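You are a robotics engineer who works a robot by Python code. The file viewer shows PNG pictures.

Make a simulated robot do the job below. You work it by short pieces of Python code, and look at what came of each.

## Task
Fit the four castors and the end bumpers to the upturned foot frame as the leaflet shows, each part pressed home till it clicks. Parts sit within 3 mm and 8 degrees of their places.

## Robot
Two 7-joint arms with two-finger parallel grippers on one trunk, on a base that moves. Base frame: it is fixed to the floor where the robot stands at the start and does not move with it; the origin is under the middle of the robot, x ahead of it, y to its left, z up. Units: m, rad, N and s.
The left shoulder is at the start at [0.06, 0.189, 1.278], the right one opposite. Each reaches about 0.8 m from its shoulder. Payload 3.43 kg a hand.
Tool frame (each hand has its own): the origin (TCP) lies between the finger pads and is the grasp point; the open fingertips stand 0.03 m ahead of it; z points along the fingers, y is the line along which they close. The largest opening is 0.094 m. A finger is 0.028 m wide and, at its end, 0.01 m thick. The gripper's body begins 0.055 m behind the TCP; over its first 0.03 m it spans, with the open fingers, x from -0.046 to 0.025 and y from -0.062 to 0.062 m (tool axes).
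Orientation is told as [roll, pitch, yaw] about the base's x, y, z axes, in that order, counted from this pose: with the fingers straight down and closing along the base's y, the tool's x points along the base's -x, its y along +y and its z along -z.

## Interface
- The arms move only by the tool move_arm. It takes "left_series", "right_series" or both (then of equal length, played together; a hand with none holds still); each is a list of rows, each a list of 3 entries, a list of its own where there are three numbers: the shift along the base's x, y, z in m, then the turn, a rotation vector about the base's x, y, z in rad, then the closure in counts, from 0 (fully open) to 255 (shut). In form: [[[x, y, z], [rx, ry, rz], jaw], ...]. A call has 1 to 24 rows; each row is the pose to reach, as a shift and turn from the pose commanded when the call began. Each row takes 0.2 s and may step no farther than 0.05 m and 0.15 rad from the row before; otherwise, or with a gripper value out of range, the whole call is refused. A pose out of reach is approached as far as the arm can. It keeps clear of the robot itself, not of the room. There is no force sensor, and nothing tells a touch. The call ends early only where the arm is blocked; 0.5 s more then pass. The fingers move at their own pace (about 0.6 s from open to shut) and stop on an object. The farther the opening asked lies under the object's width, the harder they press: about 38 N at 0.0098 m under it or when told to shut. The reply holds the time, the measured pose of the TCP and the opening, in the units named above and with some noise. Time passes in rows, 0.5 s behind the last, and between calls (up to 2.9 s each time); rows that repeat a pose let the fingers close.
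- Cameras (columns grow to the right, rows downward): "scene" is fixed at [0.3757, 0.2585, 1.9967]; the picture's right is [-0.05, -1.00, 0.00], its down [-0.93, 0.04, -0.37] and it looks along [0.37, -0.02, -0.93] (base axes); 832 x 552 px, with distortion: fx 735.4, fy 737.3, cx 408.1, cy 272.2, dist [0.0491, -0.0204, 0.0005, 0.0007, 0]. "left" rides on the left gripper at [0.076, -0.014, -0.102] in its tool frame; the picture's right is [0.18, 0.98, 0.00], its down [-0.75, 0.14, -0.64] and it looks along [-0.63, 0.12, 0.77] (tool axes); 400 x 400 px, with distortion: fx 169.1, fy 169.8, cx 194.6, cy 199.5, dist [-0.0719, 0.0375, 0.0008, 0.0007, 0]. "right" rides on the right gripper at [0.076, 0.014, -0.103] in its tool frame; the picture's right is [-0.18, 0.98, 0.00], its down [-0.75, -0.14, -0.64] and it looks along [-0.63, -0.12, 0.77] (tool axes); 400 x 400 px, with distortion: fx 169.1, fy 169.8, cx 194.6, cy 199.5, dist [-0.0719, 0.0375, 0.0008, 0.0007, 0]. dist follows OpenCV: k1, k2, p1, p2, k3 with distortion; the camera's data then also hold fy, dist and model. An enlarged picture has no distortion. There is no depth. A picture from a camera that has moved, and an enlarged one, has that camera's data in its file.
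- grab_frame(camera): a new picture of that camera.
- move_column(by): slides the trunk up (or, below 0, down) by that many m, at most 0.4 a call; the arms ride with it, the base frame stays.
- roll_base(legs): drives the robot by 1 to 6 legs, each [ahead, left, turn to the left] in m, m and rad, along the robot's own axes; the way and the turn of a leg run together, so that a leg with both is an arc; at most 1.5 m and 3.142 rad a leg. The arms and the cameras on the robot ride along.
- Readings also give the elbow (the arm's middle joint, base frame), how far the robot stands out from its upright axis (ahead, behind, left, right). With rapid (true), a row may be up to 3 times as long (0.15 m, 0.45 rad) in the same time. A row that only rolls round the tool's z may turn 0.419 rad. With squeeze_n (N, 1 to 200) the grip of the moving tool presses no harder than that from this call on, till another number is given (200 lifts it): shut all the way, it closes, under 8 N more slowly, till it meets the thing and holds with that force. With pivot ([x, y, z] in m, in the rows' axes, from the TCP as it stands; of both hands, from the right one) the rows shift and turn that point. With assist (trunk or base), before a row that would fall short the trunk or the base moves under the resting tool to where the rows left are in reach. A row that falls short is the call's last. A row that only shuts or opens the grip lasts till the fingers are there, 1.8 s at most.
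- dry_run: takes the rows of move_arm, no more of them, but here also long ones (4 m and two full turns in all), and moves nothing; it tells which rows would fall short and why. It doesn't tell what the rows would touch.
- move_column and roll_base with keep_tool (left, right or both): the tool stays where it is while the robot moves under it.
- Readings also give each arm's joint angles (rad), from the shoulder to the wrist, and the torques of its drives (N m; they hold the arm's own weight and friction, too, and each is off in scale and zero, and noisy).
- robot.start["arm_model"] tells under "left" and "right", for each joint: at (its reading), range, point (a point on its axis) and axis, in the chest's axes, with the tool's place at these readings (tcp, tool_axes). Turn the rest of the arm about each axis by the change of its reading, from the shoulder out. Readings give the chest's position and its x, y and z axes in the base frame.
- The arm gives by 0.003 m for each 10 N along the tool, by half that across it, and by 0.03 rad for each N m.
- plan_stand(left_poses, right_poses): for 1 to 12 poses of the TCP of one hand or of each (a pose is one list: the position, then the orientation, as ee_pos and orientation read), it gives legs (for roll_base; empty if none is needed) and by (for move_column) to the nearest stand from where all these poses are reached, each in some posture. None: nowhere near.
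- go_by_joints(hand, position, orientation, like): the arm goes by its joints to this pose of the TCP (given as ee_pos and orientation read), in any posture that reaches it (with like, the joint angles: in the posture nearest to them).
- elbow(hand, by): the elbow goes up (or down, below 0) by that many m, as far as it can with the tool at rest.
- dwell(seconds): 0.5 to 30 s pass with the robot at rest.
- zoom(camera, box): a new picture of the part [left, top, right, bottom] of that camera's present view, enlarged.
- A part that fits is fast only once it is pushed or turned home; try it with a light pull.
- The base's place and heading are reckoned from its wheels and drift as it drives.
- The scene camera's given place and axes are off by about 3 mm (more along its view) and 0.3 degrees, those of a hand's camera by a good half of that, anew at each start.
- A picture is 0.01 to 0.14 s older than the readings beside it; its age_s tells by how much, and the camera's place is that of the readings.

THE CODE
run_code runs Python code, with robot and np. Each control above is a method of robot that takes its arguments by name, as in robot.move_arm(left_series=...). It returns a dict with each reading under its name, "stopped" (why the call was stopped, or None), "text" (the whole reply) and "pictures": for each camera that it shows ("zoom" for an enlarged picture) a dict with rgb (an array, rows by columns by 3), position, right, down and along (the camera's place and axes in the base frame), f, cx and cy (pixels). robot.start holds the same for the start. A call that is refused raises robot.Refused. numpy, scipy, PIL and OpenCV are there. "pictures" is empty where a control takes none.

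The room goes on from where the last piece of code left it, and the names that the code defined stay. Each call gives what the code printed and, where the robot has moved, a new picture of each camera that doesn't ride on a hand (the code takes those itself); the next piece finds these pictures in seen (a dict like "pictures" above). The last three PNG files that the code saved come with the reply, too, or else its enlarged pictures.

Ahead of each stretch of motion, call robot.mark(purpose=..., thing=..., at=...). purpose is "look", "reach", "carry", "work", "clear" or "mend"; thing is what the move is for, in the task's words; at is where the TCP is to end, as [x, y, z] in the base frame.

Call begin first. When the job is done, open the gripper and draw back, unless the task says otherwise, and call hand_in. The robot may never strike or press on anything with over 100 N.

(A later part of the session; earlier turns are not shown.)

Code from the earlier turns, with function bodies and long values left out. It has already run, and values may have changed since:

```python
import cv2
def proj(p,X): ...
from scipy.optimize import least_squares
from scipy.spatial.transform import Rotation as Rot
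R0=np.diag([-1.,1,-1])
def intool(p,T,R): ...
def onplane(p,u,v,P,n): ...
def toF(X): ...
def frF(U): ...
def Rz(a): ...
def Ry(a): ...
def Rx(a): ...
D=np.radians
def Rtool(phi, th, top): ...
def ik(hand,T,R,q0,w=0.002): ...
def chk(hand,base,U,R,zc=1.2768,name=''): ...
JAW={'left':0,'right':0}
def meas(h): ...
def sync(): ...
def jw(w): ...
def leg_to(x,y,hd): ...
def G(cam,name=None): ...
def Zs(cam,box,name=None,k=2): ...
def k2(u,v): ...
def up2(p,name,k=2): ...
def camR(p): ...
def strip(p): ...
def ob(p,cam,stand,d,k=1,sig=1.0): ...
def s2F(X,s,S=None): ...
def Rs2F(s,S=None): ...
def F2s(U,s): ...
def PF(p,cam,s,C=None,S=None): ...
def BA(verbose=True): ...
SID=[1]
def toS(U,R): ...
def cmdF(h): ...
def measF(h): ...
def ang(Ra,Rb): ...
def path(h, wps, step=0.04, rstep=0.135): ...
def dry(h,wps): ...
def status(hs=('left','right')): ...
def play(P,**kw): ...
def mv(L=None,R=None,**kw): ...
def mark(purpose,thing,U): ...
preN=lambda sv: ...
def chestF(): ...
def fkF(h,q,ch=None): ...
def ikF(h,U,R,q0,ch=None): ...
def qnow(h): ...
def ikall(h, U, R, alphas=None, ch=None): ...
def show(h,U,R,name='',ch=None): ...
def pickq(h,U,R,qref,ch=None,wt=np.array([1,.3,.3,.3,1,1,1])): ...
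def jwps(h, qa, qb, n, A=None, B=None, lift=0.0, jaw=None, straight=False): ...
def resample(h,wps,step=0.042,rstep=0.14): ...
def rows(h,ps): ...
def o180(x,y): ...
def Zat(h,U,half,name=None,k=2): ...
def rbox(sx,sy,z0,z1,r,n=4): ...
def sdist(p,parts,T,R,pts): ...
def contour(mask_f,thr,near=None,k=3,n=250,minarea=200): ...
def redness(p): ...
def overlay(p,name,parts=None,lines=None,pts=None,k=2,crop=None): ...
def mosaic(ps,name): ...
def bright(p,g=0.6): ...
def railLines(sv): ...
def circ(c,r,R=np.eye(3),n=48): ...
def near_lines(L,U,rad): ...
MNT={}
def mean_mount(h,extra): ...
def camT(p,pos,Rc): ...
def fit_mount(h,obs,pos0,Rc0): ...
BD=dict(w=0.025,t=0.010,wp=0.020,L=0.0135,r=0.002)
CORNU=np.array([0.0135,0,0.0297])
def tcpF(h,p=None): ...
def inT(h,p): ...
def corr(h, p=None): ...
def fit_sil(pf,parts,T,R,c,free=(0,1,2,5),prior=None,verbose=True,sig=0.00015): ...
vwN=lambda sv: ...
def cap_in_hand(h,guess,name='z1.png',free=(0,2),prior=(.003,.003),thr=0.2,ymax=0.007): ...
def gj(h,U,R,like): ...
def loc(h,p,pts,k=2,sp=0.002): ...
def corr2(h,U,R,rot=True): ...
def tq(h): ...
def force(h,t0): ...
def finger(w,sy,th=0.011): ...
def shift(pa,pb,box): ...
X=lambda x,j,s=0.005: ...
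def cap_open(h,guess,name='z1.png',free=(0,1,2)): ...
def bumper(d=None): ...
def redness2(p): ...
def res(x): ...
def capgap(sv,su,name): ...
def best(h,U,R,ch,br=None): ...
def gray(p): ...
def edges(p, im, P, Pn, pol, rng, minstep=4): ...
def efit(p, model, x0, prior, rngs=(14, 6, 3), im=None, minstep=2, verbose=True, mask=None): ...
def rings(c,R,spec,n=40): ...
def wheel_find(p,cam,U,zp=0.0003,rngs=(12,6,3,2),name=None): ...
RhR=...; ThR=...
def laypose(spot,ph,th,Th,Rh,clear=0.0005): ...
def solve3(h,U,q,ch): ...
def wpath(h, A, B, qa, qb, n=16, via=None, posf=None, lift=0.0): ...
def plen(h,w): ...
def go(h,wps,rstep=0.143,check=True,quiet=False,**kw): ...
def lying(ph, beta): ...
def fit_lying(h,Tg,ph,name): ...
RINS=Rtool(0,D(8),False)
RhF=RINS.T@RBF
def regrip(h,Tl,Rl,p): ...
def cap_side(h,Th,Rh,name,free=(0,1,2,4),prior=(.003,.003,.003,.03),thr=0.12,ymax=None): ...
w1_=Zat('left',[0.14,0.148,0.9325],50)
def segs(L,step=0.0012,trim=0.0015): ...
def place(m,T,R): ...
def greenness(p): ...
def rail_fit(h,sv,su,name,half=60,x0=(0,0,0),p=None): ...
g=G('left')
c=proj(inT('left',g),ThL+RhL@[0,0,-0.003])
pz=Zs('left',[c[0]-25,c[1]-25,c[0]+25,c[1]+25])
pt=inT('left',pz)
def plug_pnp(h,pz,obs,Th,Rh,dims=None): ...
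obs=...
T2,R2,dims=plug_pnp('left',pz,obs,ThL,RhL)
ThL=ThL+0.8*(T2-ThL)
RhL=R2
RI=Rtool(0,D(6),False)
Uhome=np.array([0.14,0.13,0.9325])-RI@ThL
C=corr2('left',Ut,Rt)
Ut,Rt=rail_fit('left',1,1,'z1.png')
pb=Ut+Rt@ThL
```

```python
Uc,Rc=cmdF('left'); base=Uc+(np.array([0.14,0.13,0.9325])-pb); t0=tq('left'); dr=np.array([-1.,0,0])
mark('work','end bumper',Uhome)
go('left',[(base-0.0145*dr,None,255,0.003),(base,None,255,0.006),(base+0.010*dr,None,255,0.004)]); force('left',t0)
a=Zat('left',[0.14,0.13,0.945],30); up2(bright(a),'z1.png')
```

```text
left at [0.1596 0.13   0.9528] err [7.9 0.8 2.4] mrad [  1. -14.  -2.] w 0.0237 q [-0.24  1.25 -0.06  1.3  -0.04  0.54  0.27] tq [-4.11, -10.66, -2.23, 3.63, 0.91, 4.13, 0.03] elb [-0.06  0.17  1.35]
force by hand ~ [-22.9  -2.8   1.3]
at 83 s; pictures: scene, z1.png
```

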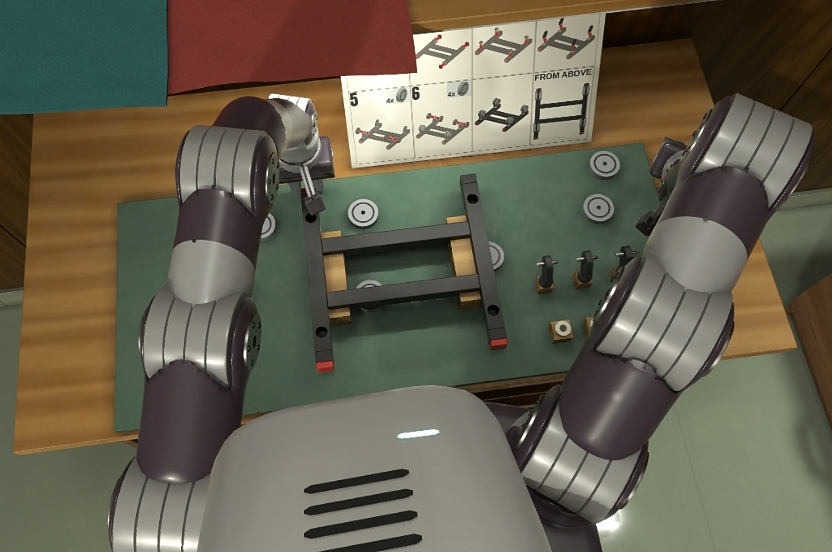

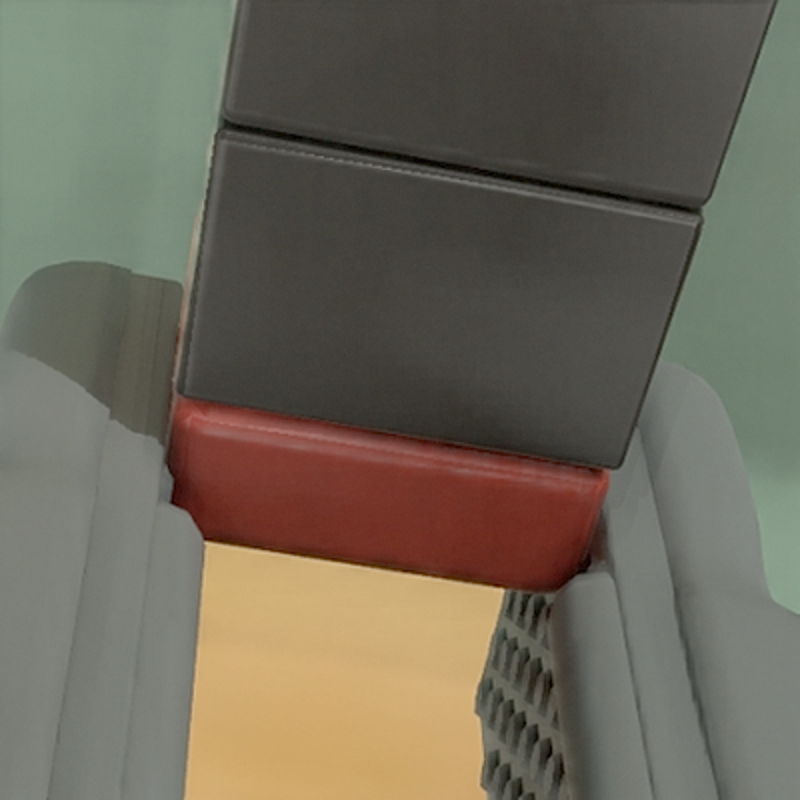

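```python
go('left',[(base-0.0035*dr,None,255,0.005)]); force('left',t0)
b=Zat('left',[0.14,0.13,0.945],30); up2(bright(b),'z1.png')
```

```text
left at [0.1619 0.1285 0.9522] err [-3.4 -0.7  1.8] mrad [ 1. -5. -3.] w 0.0237 q [-0.24  1.29 -0.07  1.24 -0.03  0.59  0.26] tq [1.07, -15.77, -10.15, -5.54, 0.02, -0.86, 0.03] elb [-0.05  0.18  1.35]
force by hand ~ [ 4.3  0.4 -3.9]
at 84 s; pictures: scene, z1.png
```

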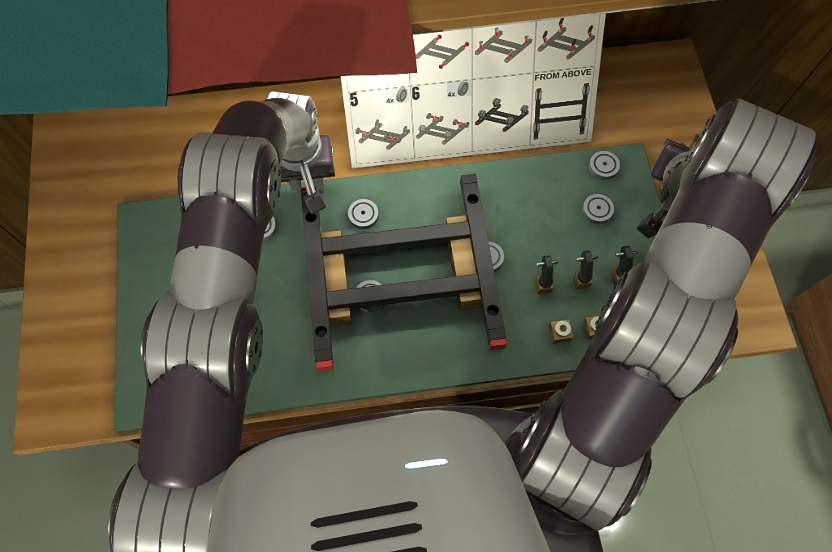

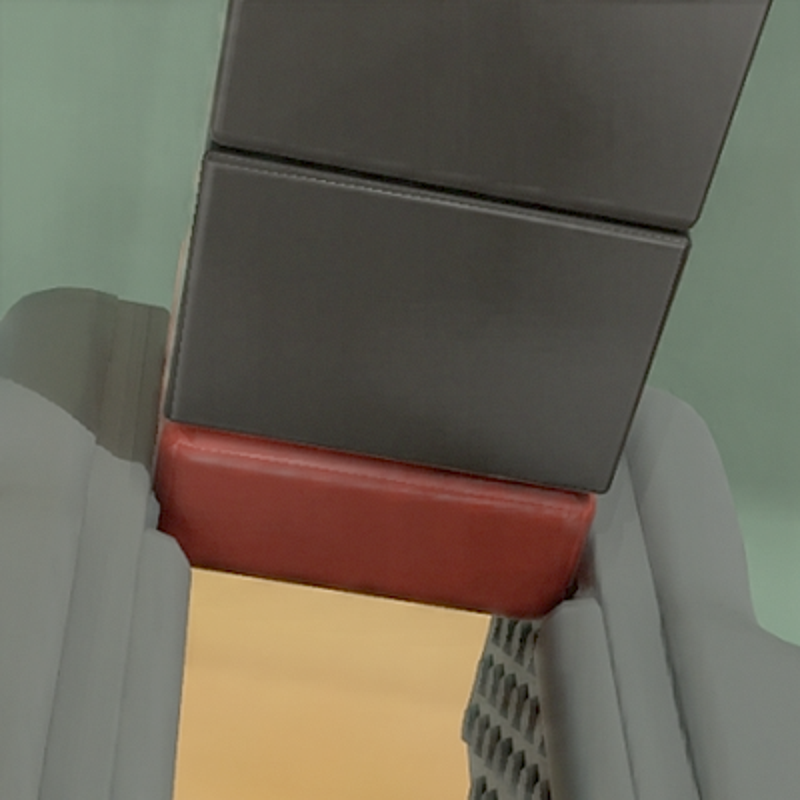

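```python
Uc,Rc=cmdF('left'); Upark=np.array([-0.03,0.44,1.04]); Rpark=Rtool(D(90),D(8),True)
mark('clear','end bumper',Upark)
go('left',[(None,None,jw(0.040))])
U1=Uc+[-0.03,0,0.03]; R1=Rtool(0,D(12),False); U2=Uc+[-0.09,0.06,0.05]
go('left',[(U1,R1,None,0.025),(U2,Rz(D(-15))@R1,jw(0.045)),(Upark,Rpark,jw(0.068))])
UR,RRy=laypose([0.06,-0.27],-95,32,ThR,RhR)
Uc,Rc=cmdF('right'); U2=UR+[0,0,0.025]
qa=qnow('right'); qb=pickq('right',U2,RRy,np.array([0.02,1.1,0.2,1.5,-1.1,0.6,-0.5])); print(qa,qb)
for q5 in (-0.9,-1.2,-0.5):
    w=wpath('right',(Uc,Rc),(U2,RRy),qa,qb,18,via=[(0.35,q5*0.9,-0.2,-q5*0.9-0.55),(0.6,q5,0.2,-q5-1.0)],posf=lambda t:(1-t)**2*Uc+2*t*(1-t)*np.array([0.075,-0.27,1.02])+t*t*U2); print(q5,plen('right',w))
    rr=dry('right',w+[(UR,RRy)])
    if 'every row' in rr['text']: break
for U,R in w[::2]: print(np.round(U,3),'cam',np.round(U+R@MNT['right'][0],3))
```

```text
left at [0.164  0.1294 0.9522] err [-1.3  0.2  1.8] mrad [ 3. -3. -3.] w 0.0398 q [-0.24  1.3  -0.07  1.23 -0.04  0.59  0.26] tq [-0.09, -16.54, -9.69, -4.34, -0.03, -0.14, -0.01] elb [-0.05  0.18  1.34]
left at [-0.0327  0.4398  1.0421] err [-2.7 -0.2  2.1] mrad [-3. -5.  3.] w 0.0679 q [ 0.46  0.64  0.19  1.96 -0.4   0.31 -1.65] tq [-0.27, -10.8, -7.27, -3.28, -0.01, 0.05, -0.06] elb [-0.15  0.35  1.49]
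finger corner above mat 0.002562981998296965 plug dir [-0.0849 -0.9707 -0.225 ]
[ 0.651  0.714  0.428  1.676 -0.058 -0.464  0.028] [ 0.0154  1.147   0.0644  1.5886 -1.0259  0.6673 -0.5692]
-0.9 (np.float64(2.3991807429068213), np.float64(2.338942997489474))
right dry: every row is in reach
[ 0.07  -0.422  1.038] cam [-0.03  -0.348  1.06 ]
[ 0.071 -0.388  1.032] cam [-0.041 -0.337  1.065]
[ 0.071 -0.357  1.025] cam [-0.044 -0.328  1.07 ]
[ 0.071 -0.329  1.017] cam [-0.041 -0.315  1.074]
[ 0.07  -0.305  1.008] cam [-0.031 -0.308  1.083]
[ 0.069 -0.285  0.997] cam [-0.015 -0.3    1.09 ]
[ 0.068 -0.268  0.985] cam [ 0.003 -0.288  1.091]
[ 0.066 -0.255  0.972] cam [ 0.021 -0.274  1.089]
[ 0.064 -0.245  0.958] cam [ 0.039 -0.258  1.081]
at 88 s; pictures: scene
```

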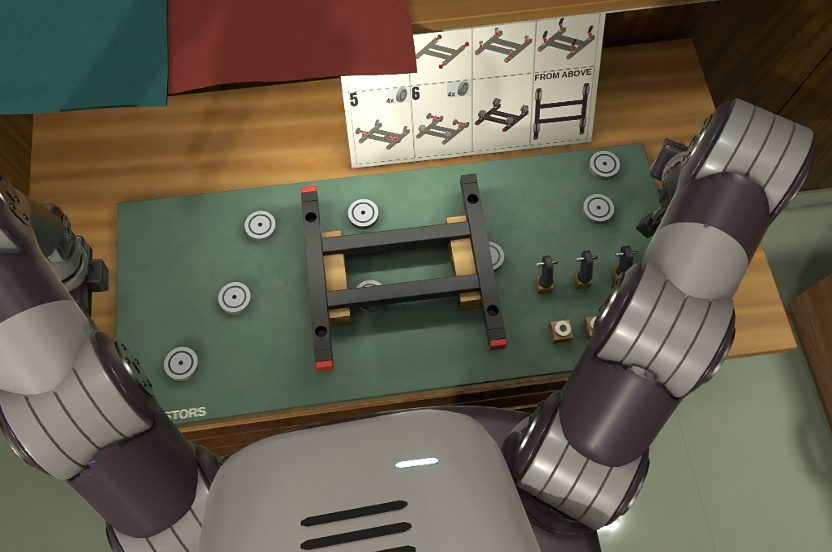

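```python
mark('carry','end bumper',UR)
go('right',w+[(UR+[0,0,-0.0015],RRy,255,0.012)])
print('true tcp',tcpF('right')[0],UR)
mark('reach','end bumper',[0.06,-0.26,0.925])
go('right',[(None,None,jw(0.037))])
BD['L']=0.012
def bumper(d=None):
    d=d or BD; a=d['wp']/2; L=d['L']; c=0.0025; e=0.0012
    pl=[[sx*w,sy*w,z] for sx in(-1,1) for sy in(-1,1) for w,z in((a,0.001),(a,-L+c),(a-e,-L))]
    return [rbox(d['w'],d['w'],0,d['t'],0.0016),np.array(pl)]
Tl,Rl,pp=fit_lying('right',np.array([0.06,-0.27,0.903]),D(-95),'z1.png')
```

```text
right at [ 0.0617 -0.2398  0.9239] err [-0.8  1.7  0. ] mrad [ 3. -0.  1.] w 0.0236 q [ 0.02  1.23  0.03  1.58 -1.07  0.64 -0.52] tq [0.29, -16.21, -7.07, -2.23, -0.31, 0.5, 0.01] elb [-0.05 -0.13  1.35]
true tcp [ 0.0607 -0.24    0.9261] [ 0.0625 -0.2414  0.9254]
right at [ 0.0614 -0.24    0.9244] err [-1.1  1.5  0.5] mrad [4. 1. 0.] w 0.0365 q [ 0.02  1.23  0.03  1.58 -1.06  0.64 -0.52] tq [0.42, -16.08, -7.33, -2.32, -0.25, 0.57, -0.02] elb [-0.05 -0.13  1.35]
beta 0 res px 1.28 [ 0.0581 -0.2702  0.9025] -96.38715974386137
beta 5 res px 1.18 [ 0.058  -0.2695  0.9034] -95.80981039673856
beta 11 res px 0.85 [ 0.0576 -0.2684  0.9064] -94.79058393546785
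beta 14 res px 0.57 [ 0.058  -0.2689  0.9036] -94.88941407466491
at 93 s; pictures: scene, z1.png
```

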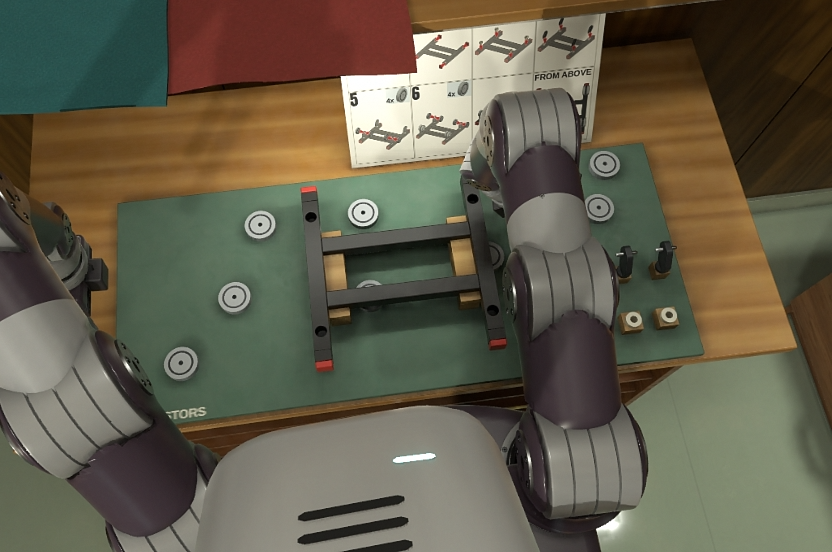

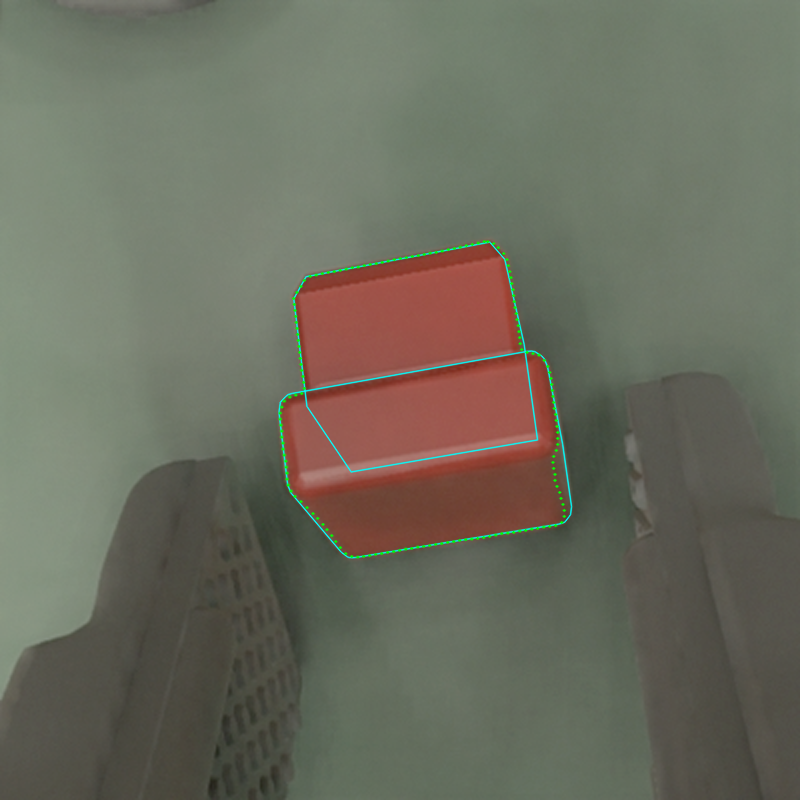

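```python
Rl=lying(D(-94.9),D(14.7)); Tl=np.array([0.058,-0.2688,0.9040])
ThF=CORNU-RINS.T@np.array([0.0063,0,-0.007])
Rg,Ug=regrip('right',Tl,Rl,pp)
Th,Rh,pp2=cap_side('right',ThF,RhF,'z1.png',free=(0,1,2),prior=(.003,.003,.003)); print('corner (ins. frame)',RINS@(CORNU-Th),'axis',RINS@Rh[:,2])
g=G('right'); c=proj(inT('right',g),Th+Rh@[0,0,-0.003]); pz=Zs('right',[c[0]-25,c[1]-25,c[0]+25,c[1]+25]); up2(bright(pz),'z2.png')
```

```text
offset cmd-true mm [ 2.1 -1.2 -2.6] mrad [-7. -1.  2.]
lowest [np.float64(0.8941), np.float64(0.8965), np.float64(0.8988), np.float64(0.9009), np.float64(0.9017), np.float64(0.9), np.float64(0.8981), np.float64(0.8962)]
right at [ 0.06   -0.2612  0.9304] err [-0.9 -0.1  1.6] mrad [-0.  5.  0.] w 0.0365 q [ 0.48  1.28 -0.08  1.5   0.58  0.69 -2.46] tq [0.61, -15.98, -7.51, -3.02, 0.18, 0.36, -0.07] elb [-0.08 -0.27  1.35]
fit d [-1.72  0.11  2.31] med res mm 0.096
corner (ins. frame) [ 0.0043 -0.0001 -0.005 ] axis [ 1. -0.  0.]
at 95 s; pictures: scene, z1.png, z2.png
```

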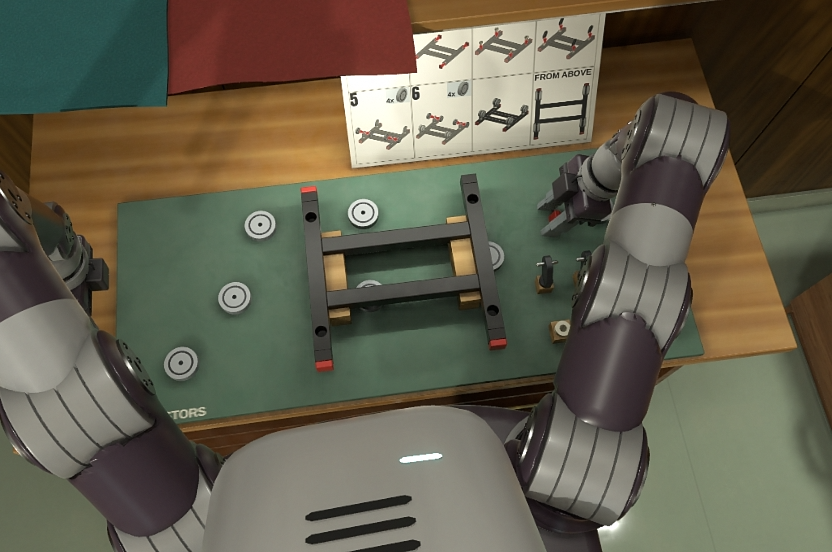

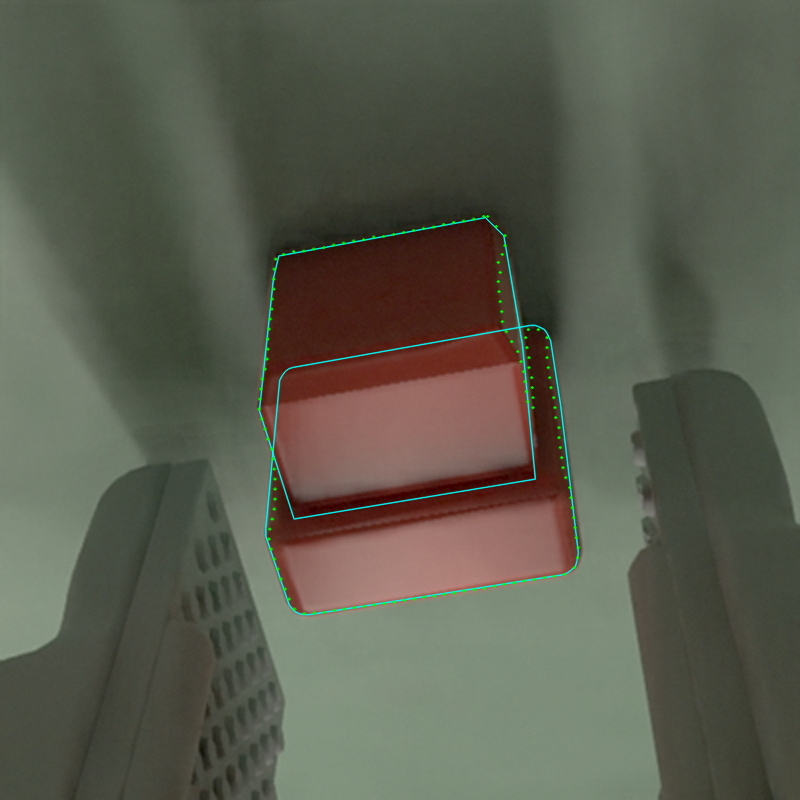

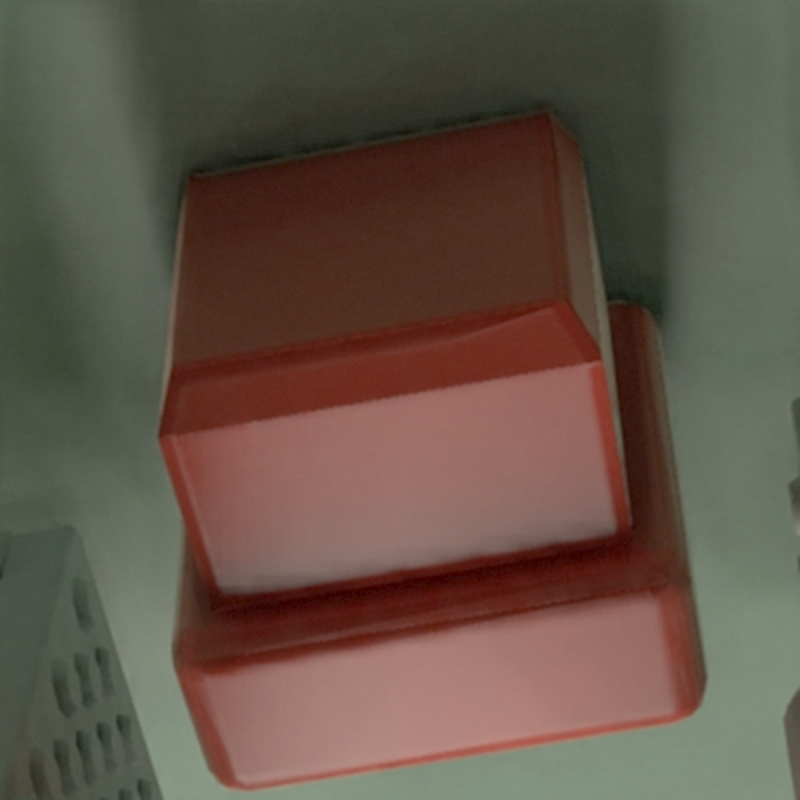

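```python
obs=[('tip',-1,-1,(189,177)),('tip',1,-1,(550,111)),('tip',1,1,(565,299)),('tip',-1,1,(171,367)),('ch',-1,1,(159,436)),('ch',1,1,(602,360)),('ch',1,-1,(580,143)),('root',-1,1,(214,607)),('root',1,1,(633,537))]
T2,R2,_=plug_pnp('right',pz,obs,Th,Rh,dims); cn=RINS@(CORNU-T2); print('corner',cn,'axis',RINS@R2[:,2])
if 0.004<cn[0]<0.0075:
    go('right',[(None,None,255)])
    ThR=(0.8*T2+0.2*Th)*[1,0,1]; RhR=RhF
    Uhome=np.array([0.1403,-0.13,0.9325])-RINS@ThR; Uv=Uhome+[0.019,0,-0.001]
    Uc,Rc=cmdF('right'); U1=Uc+[0,0,0.018]
    qa=pickq('right',U1,Rc,qnow('right')); qb=pickq('right',Uv,RINS,np.array([0,1.3,0,1.2,0,0.55,0])); print(qa,qb)
    w=wpath('right',(U1,Rc),(Uv,RINS),qa,qb,14,posf=lambda t:(1-t)**2*U1+2*t*(1-t)*np.array([0.185,-0.235,0.96])+t*t*Uv); print(plen('right',w))
    for U,R in w[::2]+w[-1:]: print(np.round(U,3),'bumper',np.round(U+R@ThR,3),'cam',np.round(U+R@MNT['right'][0],3))
    mark('carry','end bumper',Uhome)
    go('right',[(U1,Rc,255,0.02)]+w)
    Ut,Rt=rail_fit('right',-1,1,'z1.png'); pb=Ut+Rt@ThR; print('bumper',pb,'axis',Rt@RhR[:,2])
    g=G('right'); c=proj(inT('right',g),ThR+RhR@[0,0,-0.003]); pz2=Zs('right',[c[0]-25,c[1]-25,c[0]+25,c[1]+25]); overlay(bright(inT('right',pz2)),'z2.png',[V@RhR.T+ThR for V in bumper()])
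```

```text
[  1.12   0.5   -2.4  -19.66  17.7    2.55  11.97] [ 2.7 -0.7  0.2 -1.  -0.3 -0.3 -0.5  0.9 -0.   0.3 -0.8 -0.4  0.8  0.3 -0.7  0.3 -1.   0.6]
sd [0.16 0.04 0.32 3.48 0.06 0.05 0.07]
corner [ 0.0057 -0.0006 -0.0072] axis [ 0.9998 -0.      0.0197]
right at [ 0.0604 -0.2612  0.9299] err [-0.5 -0.   1.1] mrad [-0.  7. -0.] w 0.0237 q [ 0.48  1.28 -0.08  1.5   0.58  0.69 -2.46] tq [0.19, -16.14, -7.77, -3.05, 0.2, 0.29, -0.07] elb [-0.08 -0.27  1.35]
[ 0.4777  1.0818  0.2323  1.3359  0.5586  0.7247 -2.4278] [ 0.0067  1.0741  0.3275  1.0484 -0.0008  0.551  -0.0035]
(np.float64(1.5204719262900148), np.float64(1.5040431097990141))
[ 0.078 -0.257  0.949] bumper [ 0.076 -0.266  0.922] cam [ 0.046 -0.358  1.017]
[ 0.108 -0.246  0.952] bumper [ 0.103 -0.256  0.925] cam [ 0.061 -0.335  1.029]
[ 0.132 -0.232  0.954] bumper [ 0.124 -0.242  0.929] cam [ 0.07  -0.305  1.037]
[ 0.151 -0.215  0.956] bumper [ 0.14  -0.224  0.931] cam [ 0.077 -0.27   1.042]
[ 0.165 -0.195  0.957] bumper [ 0.152 -0.202  0.932] cam [ 0.081 -0.23   1.045]
[ 0.172 -0.171  0.957] bumper [ 0.158 -0.176  0.932] cam [ 0.084 -0.186  1.046]
[ 0.175 -0.145  0.957] bumper [ 0.16  -0.146  0.932] cam [ 0.085 -0.139  1.046]
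[ 0.174 -0.13   0.956] bumper [ 0.159 -0.13   0.931] cam [ 0.085 -0.115  1.045]
right at [ 0.1741 -0.1307  0.9565] err [ 0.1 -0.7  0.5] mrad [ 3. -1.  5.] w 0.0241 q [ 0.01  1.27 -0.12  1.36  0.01  0.5  -0.02] tq [0.64, -17.55, -8.83, -4.15, 0.04, -0.08, -0.07] elb [-0.05 -0.13  1.36]
efit d [ 2.84 -0.57 -1.19] n 57 / 98 med px 0.14
bumper [ 0.1567 -0.1283  0.9357] axis [1.     0.0019 0.0028]
at 98 s; pictures: scene, z1.png, z2.png
```

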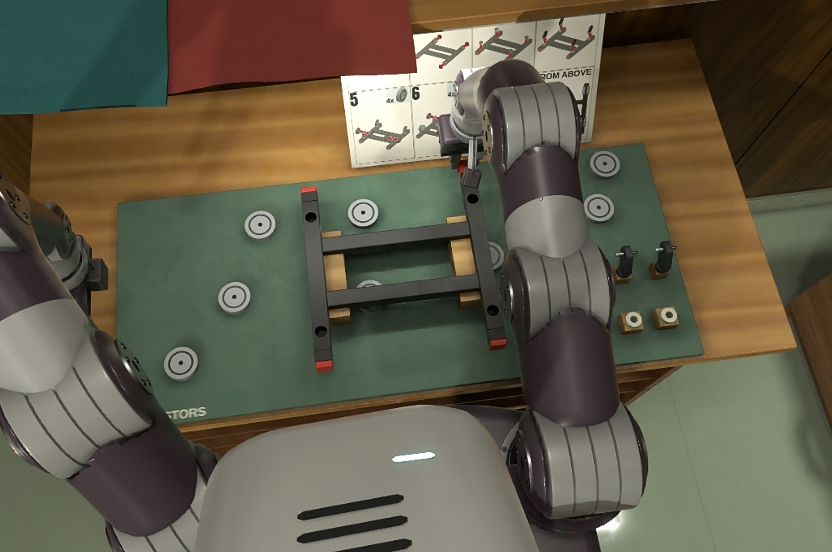

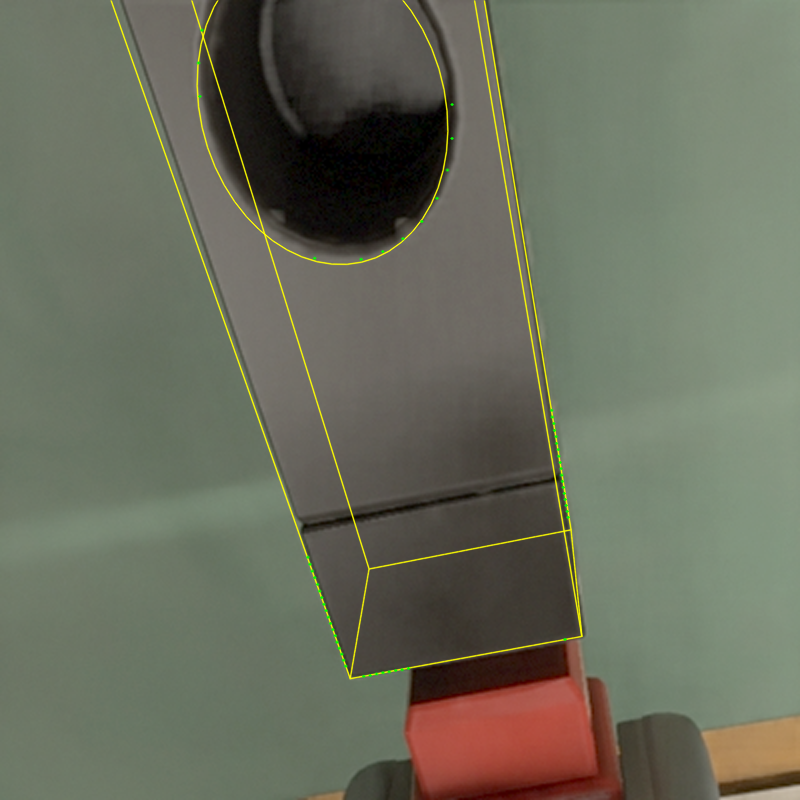

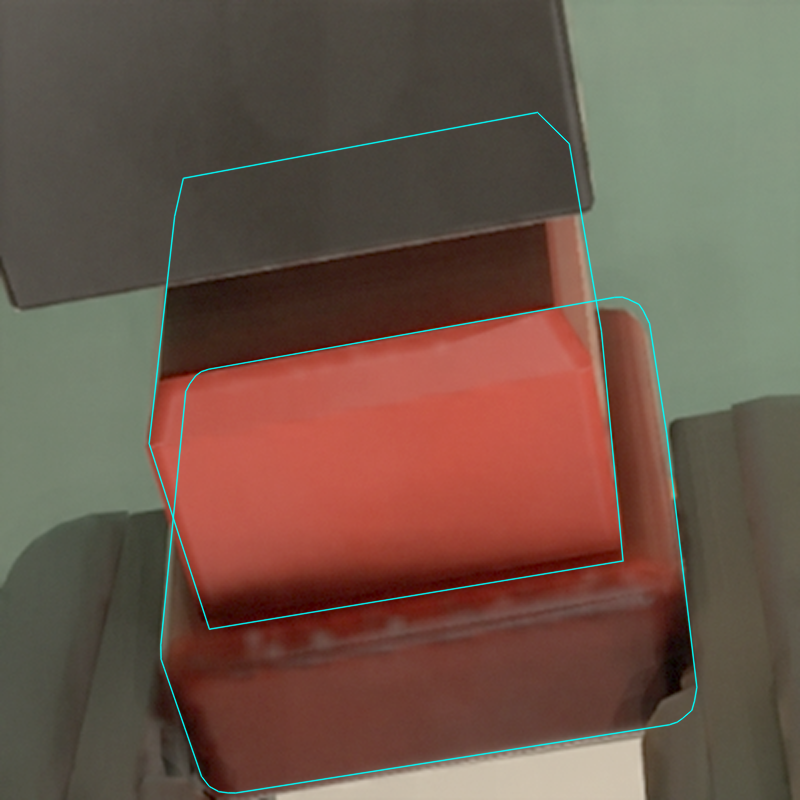

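```python
def rail_fit(h,sv,su,name,half=70,p=None,x0=(0,0,0,0),hole=True,end=True):
    c=np.array([su*0.115,sv*0.13,0.945]); p=p or Zat(h,c,half); pf=PF(p,h,SID[0]); cam=pf['position']
    L=[((su*0.14,sv*0.13-0.0125,0.945),(su*0.14,sv*0.13+0.0125,0.945),(su,0,0),0)] if (cam[0]-su*0.14)*su<0 and end else []
    for s in(-1,1):
        v=sv*0.13+s*0.0125; low=(cam[1]-v)*s>0; z=0.92 if low else 0.945
        L.append(((su*0.14,v,z),(su*0.125,v,z),(0,s,0),1)); L.append(((su*0.122,v-s*0.0002,z-0.0002*(not low)),(su*0.07,v-s*0.0002,z-0.0002*(not low)),(0,s,0),1))
    m=segs(L,0.0008)
    if hole: m=tuple(np.concatenate([a,b]) for a,b in zip(m,rings(np.array([su*0.095,sv*0.13,0.945]),np.eye(3),[(0.0093,0,1)],40)))
    un=lambda x:(c+x[:3]-Rz(x[3])@c,Rz(x[3]))
    x=efit(pf,lambda x:place(m,*un(x)),x0,[.003,.003,.003,.02],rngs=(14,8,4,2)); T,Q=un(x)
    overlay(bright(pf),name,lines=[l@Q.T+T for l in near_lines(railLines(sv),c,0.06)],pts=efit.pts)
    U,R=tcpF(h,p); return Q.T@(U-T),Q.T@R
Ut,Rt=rail_fit('right',-1,1,'z1.png'); pb=Ut+Rt@ThR; print('bumper',pb,'axis',Rt@RhR[:,2])
print(loc('right',pz2,{'RFto':(15,310),'RFti':(594,207)})[0]+Rt@ThR)
```

```text
efit d [  1.84  -0.13   0.94 -15.06] n 189 / 224 med px 0.28
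bumper [ 0.1577 -0.1281  0.9336] axis [0.9999 0.0169 0.0028]
loc shift mm [-2.1  0.  -0.3] res [ 0.1  0.8 -0.1 -0.8]
[ 0.1575 -0.1291  0.9342]
at 98 s; pictures: z1.png
```

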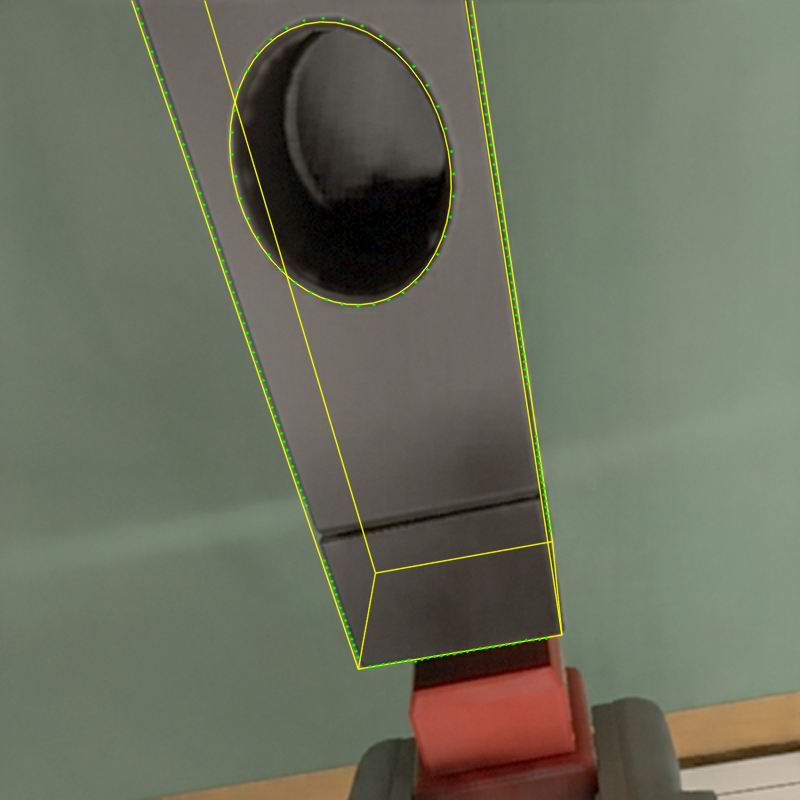

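```python
pb=np.array([0.1576,-0.1285,0.9338]); Q=Rz(-0.012)
Uc,Rc=cmdF('right'); Rn=Q@Rc; base=Uc+Rc@ThR+Q@(np.array([0.14,-0.13,0.9325])-pb)-Rn@ThR; t0=tq('right'); dr=Q@np.array([-1.,0,0])
mark('work','end bumper',Uhome)
go('right',[(base-0.015*dr,Rn,255,0.003),(base,None,255,0.006),(base+0.009*dr,None,255,0.004)]); F=force('right',t0)
a=Zat('right',[0.14,-0.13,0.945],30); up2(bright(a),'z1.png')
if measF('right')[0][0]-base[0]<0.003:
    go('right',[(base-0.0045*dr,None,255,0.005)]); force('right',t0)
    b=Zat('right',[0.14,-0.13,0.945],30); up2(bright(b),'z2.png')
```

```text
right at [ 0.156  -0.1306  0.9553] err [8.7 0.7 0.6] mrad [  2. -16.  -2.] w 0.0241 q [ 0.01  1.19 -0.08  1.49  0.    0.38 -0.  ] tq [0.34, -13.07, -2.25, 4.37, -0.17, 3.83, -0.04] elb [-0.06 -0.13  1.38]
force by hand ~ [-20.8   0.3   3.4]
right at [ 0.1584 -0.1305  0.9548] err [-2.5  1.1  0.1] mrad [2. 2. 3.] w 0.024 q [ 0.01  1.23 -0.09  1.43  0.01  0.44 -0.01] tq [1.15, -18.85, -10.45, -6.06, 0.06, -0.88, 0.07] elb [-0.05 -0.13  1.37]
force by hand ~ [ 4.2 -0.8  0.2]
at 101 s; pictures: scene, z1.png, z2.png
```

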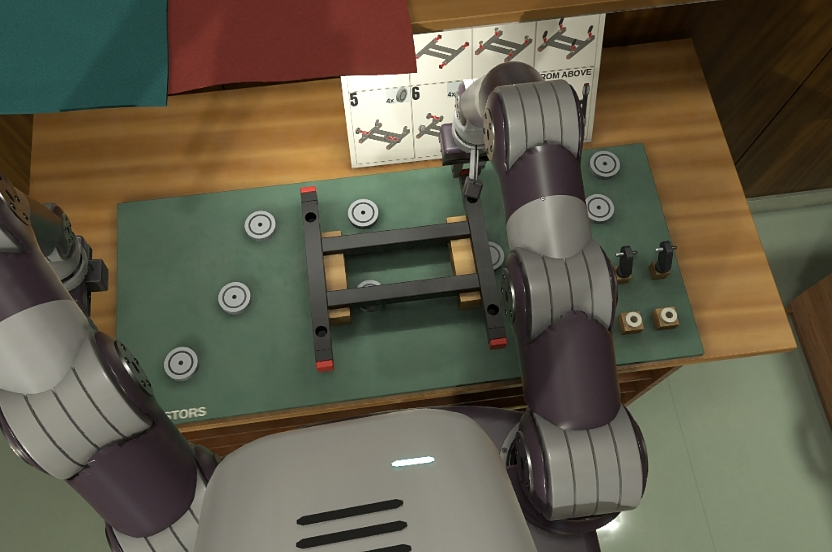

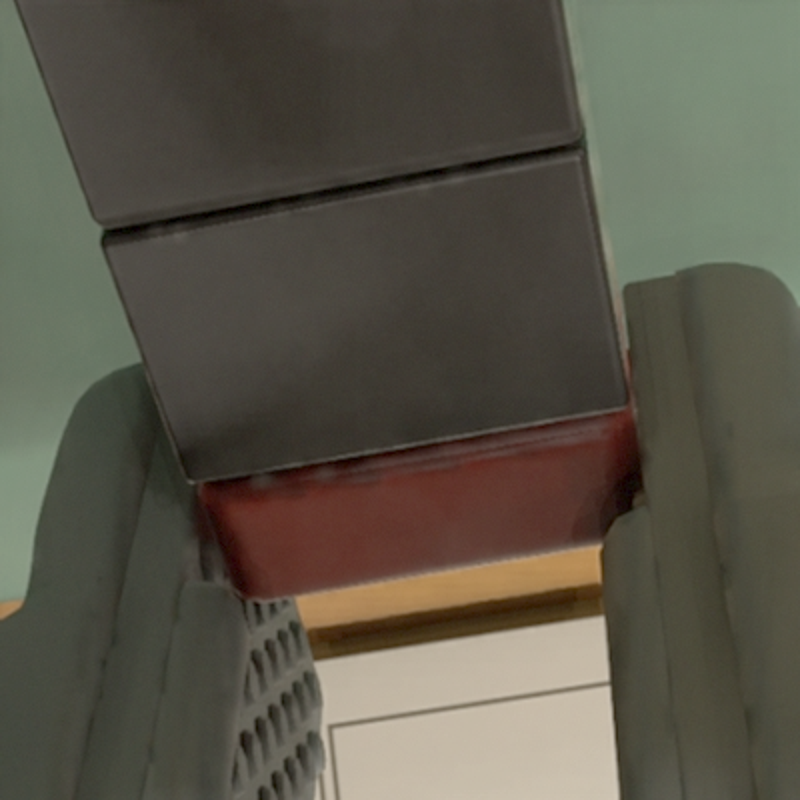

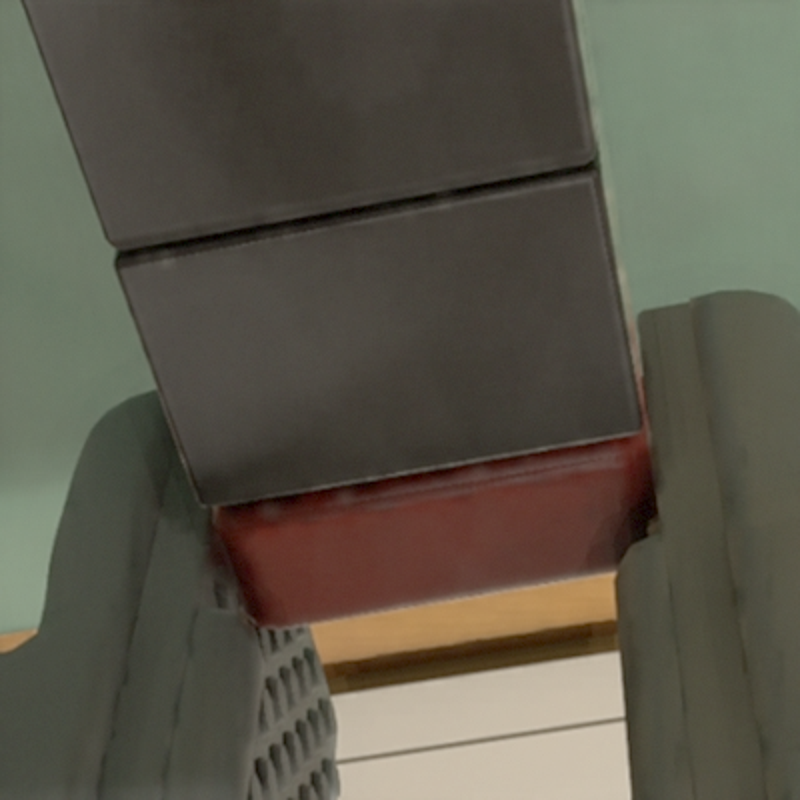

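```python
RV=R0.copy(); TIP=np.array([0,0,0.0297])
def bez(ps,n=14):
    ps=np.array(ps,float); o=[]
    for t in np.linspace(0,1,n+1)[1:]:
        q=ps.copy()
        while len(q)>1: q=q[:-1]*(1-t)+q[1:]*t
        o.append(q[0])
    return o
def curve(h,ps,R1,jaw=None,n=14,step=None):
    U0,Ra=cmdF(h); rv=Rot.from_matrix(R1@Ra.T).as_rotvec(); j0=JAW[h]
    return [(U,Rot.from_rotvec(rv*(i+1)/n).as_matrix()@Ra,None if jaw is None else j0+(jaw-j0)*(i+1)/n,step) for i,U in enumerate(bez([U0]+list(ps),n))]
SP={i+1:np.array([-0.1292,-0.2345-0.055*i,0.921]) for i in range(4)}
mark('clear','end bumper',cmdF('right')[0]+[-0.02,0,0.04]); go('right',[(None,None,jw(0.040))],quiet=True)
Uc,Rc=cmdF('right'); Upre=SP[1]+[0,0,0.0297+0.018]
mark('reach','socket',SP[1]+[0,0,0.023])
w=curve('right',[Uc+[-0.02,0,0.08],[-0.06,-0.16,1.04],Upre+[0,0,0.05],Upre],RV); print([np.round(x[0],3) for x in w])
go('right',w)
p1=Zat('right',SP[1],35); pf=PF(p1,'right',2)
x=efit(pf,lambda x:rings(x[:3],np.eye(3),[(0.012,0,-1),(x[3],0,1)]),np.r_[SP[1],0.005],[.003,.003,.001,.001],rngs=(14,8,4,2)); print(x)
overlay(bright(pf,0.8),'z1.png',lines=[circ(x[:3],0.012),circ(x[:3],x[3]),circ(x[:3]-[0,0,0.008],0.012)],pts=efit.pts)
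```

```text
[array([ 0.15 , -0.132,  0.975]), array([ 0.131, -0.135,  0.992]), array([ 0.105, -0.14 ,  1.005]), array([ 0.076, -0.146,  1.014]), array([ 0.045, -0.154,  1.02 ]), array([ 0.013, -0.164,  1.023]), array([-0.018, -0.174,  1.024]), array([-0.046, -0.186,  1.022]), array([-0.071, -0.197,  1.018]), array([-0.092, -0.208,  1.012]), array([-0.108, -0.218,  1.004]), array([-0.12 , -0.227,  0.994]), array([-0.127, -0.232,  0.982]), array([-0.129, -0.234,  0.969])]
right at [-0.1292 -0.2345  0.9687] err [0. 0. 0.] mrad [ 5. -5. -2.] w 0.0398 q [ 0.45  0.31  0.94  1.87  0.46  0.02 -0.91] tq [0.66, -9.83, -5.67, -0.65, -0.12, -0.04, -0.06] elb [-0.17 -0.22  1.45]
efit d [0.92 0.64 0.47 0.59] n 80 / 80 med px 0.14
[-0.1283 -0.2339  0.9215  0.0056]
at 104 s; pictures: scene, z1.png
```

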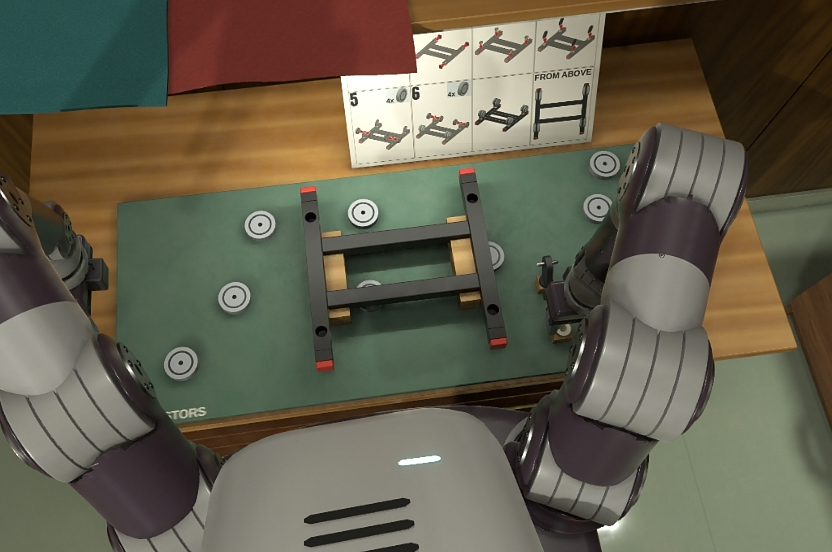

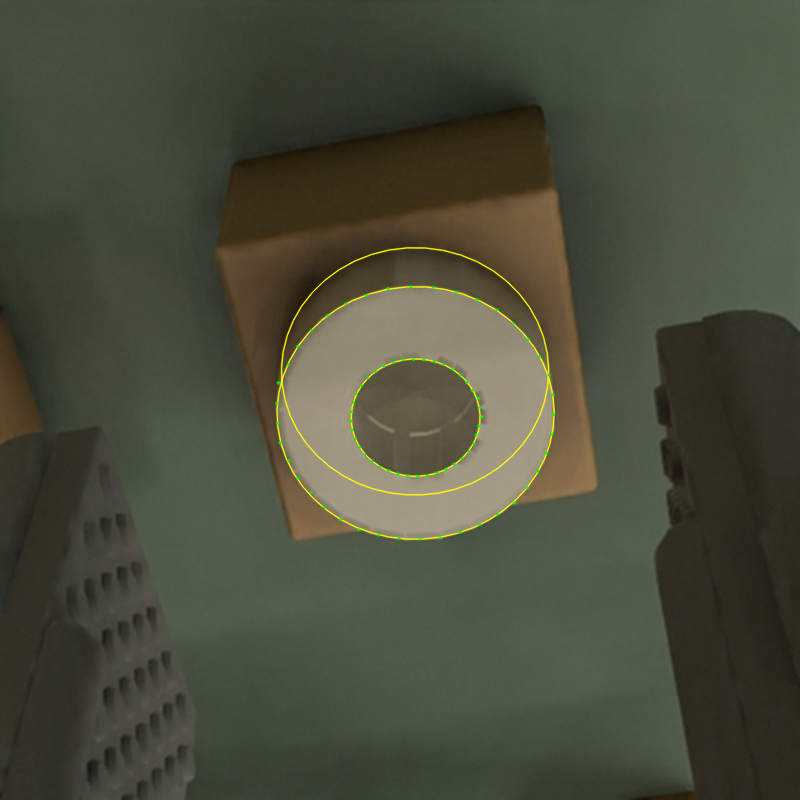

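```python
SK=[(0.012,0,-1),(0.0056,0,1)]
def sock_find(h,U,name=None,zp=0.001):
    p=Zat(h,U,35); pf=PF(p,h,SID[0]); x=efit(pf,lambda x:rings(x,np.eye(3),SK),U,[.003,.003,zp],rngs=(16,8,4,2))
    if name: overlay(bright(pf,0.8),name,lines=[circ(x,0.012),circ(x,0.0056)],pts=efit.pts)
    return x,p
def sock_in_hand(h,Tg,name=None,closed=False):
    g=G(h); c=proj(inT(h,g),Tg); p=Zs(h,[c[0]-33,c[1]-33,c[0]+33,c[1]+33]); pt=inT(h,p); Rs=RV.T
    def model(x):
        m=rings(x,Rs,SK,60)
        if closed: k=np.abs(m[0][:,1]-x[1])<0.0075; m=tuple(a[k] for a in m)
        return m
    m0=model(np.array(Tg,float)); rel=m0[0]-Tg
    x=efit(pt,lambda x:(rel+x,)+m0[1:],Tg,[.003,.003,.002],rngs=(14,6,3,2))
    if name: overlay(bright(pt,0.8),name,lines=[circ(x,0.012,Rs),circ(x,0.0056,Rs)],pts=efit.pts)
    return x
TS=np.array([0,0,0.0242])
def sock_take(h,x,p):
    C=corr(h,p); Ug=x-RV@TS
    go(h,[C(Ug+[0,0,0.006],RV,None,0.02)[:1]+(RV,None,0.02),C(Ug,RV)[:1]+(RV,None,0.008)])
    Ts=sock_in_hand(h,TS,'z1.png'); print('socket in tool',Ts)
    if abs(Ts[2]-TS[2])>0.0012 or abs(Ts[1])>0.0015 or abs(Ts[0])>0.004:
        d=RV@(Ts-TS); go(h,[(cmdF(h)[0]+d,None,None,0.005)]); Ts=sock_in_hand(h,TS,'z1.png'); print('socket in tool',Ts)
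    go(h,[(None,None,255)],quiet=True); return Ts*[1,0,1]
x,p1=sock_find('right',SP[1]); Ts=sock_take('right',x,p1)
HOLE=lambda sv,su:np.array([su*0.095,sv*0.13,0.945])
Uc,Rc=cmdF('right'); Uh=HOLE(-1,-1)+[0,0,0.008]-RV@Ts; Uv=Uh+[0,0,0.032]
mark('carry','socket',Uh)
go('right',[(Uc+[0,0,0.024],None,255,0.012)]+[(U,RV) for U in bez([Uc+[0,0,0.024],Uc+[0,0,0.07],Uv+[-0.005,-0.04,0.005],Uv],8)])
Ts=sock_in_hand('right',Ts,'z2.png',closed=True); print(Ts)
a=Zat('right',HOLE(-1,-1)+[0,0,0.01],60); pf=PF(bright(a,0.7),'right',2); overlay(pf,'z3.png',lines=near_lines(railLines(-1),HOLE(-1,-1),0.05))
```

```text
efit d [0.96 0.64 0.4 ] n 80 / 80 med px 0.15
offset cmd-true mm [-0.5  0.2 -3. ] mrad [-9.  8.  4.]
right at [-0.1305 -0.2325  0.9442] err [-1.8  1.2  1.6] mrad [ 6. -4. -2.] w 0.0398 q [ 0.45  0.31  1.1   1.71  0.47  0.01 -0.91] tq [0.17, -9.66, -6.03, -1.16, 0.02, 0.01, -0.04] elb [-0.17 -0.22  1.42]
efit d [-1.61 -0.62 -0.16] n 120 / 120 med px 0.12
socket in tool [-0.0016 -0.0006  0.024 ]
right at [-0.0983 -0.1278  1.0109] err [-1.7  2.2  1.9] mrad [-0. -1. -1.] w 0.0232 q [ 0.02  0.48  0.44  2.22  0.61  0.   -0.62] tq [0.72, -10.43, -5.58, -1.04, -0.09, 0.04, -0.06] elb [-0.14 -0.13  1.49]
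efit d [-0.39 -0.07 -0.38] n 86 / 86 med px 0.11
[-0.002  -0.0001  0.0237]
at 107 s; pictures: scene, z1.png, z2.png, z3.png
```

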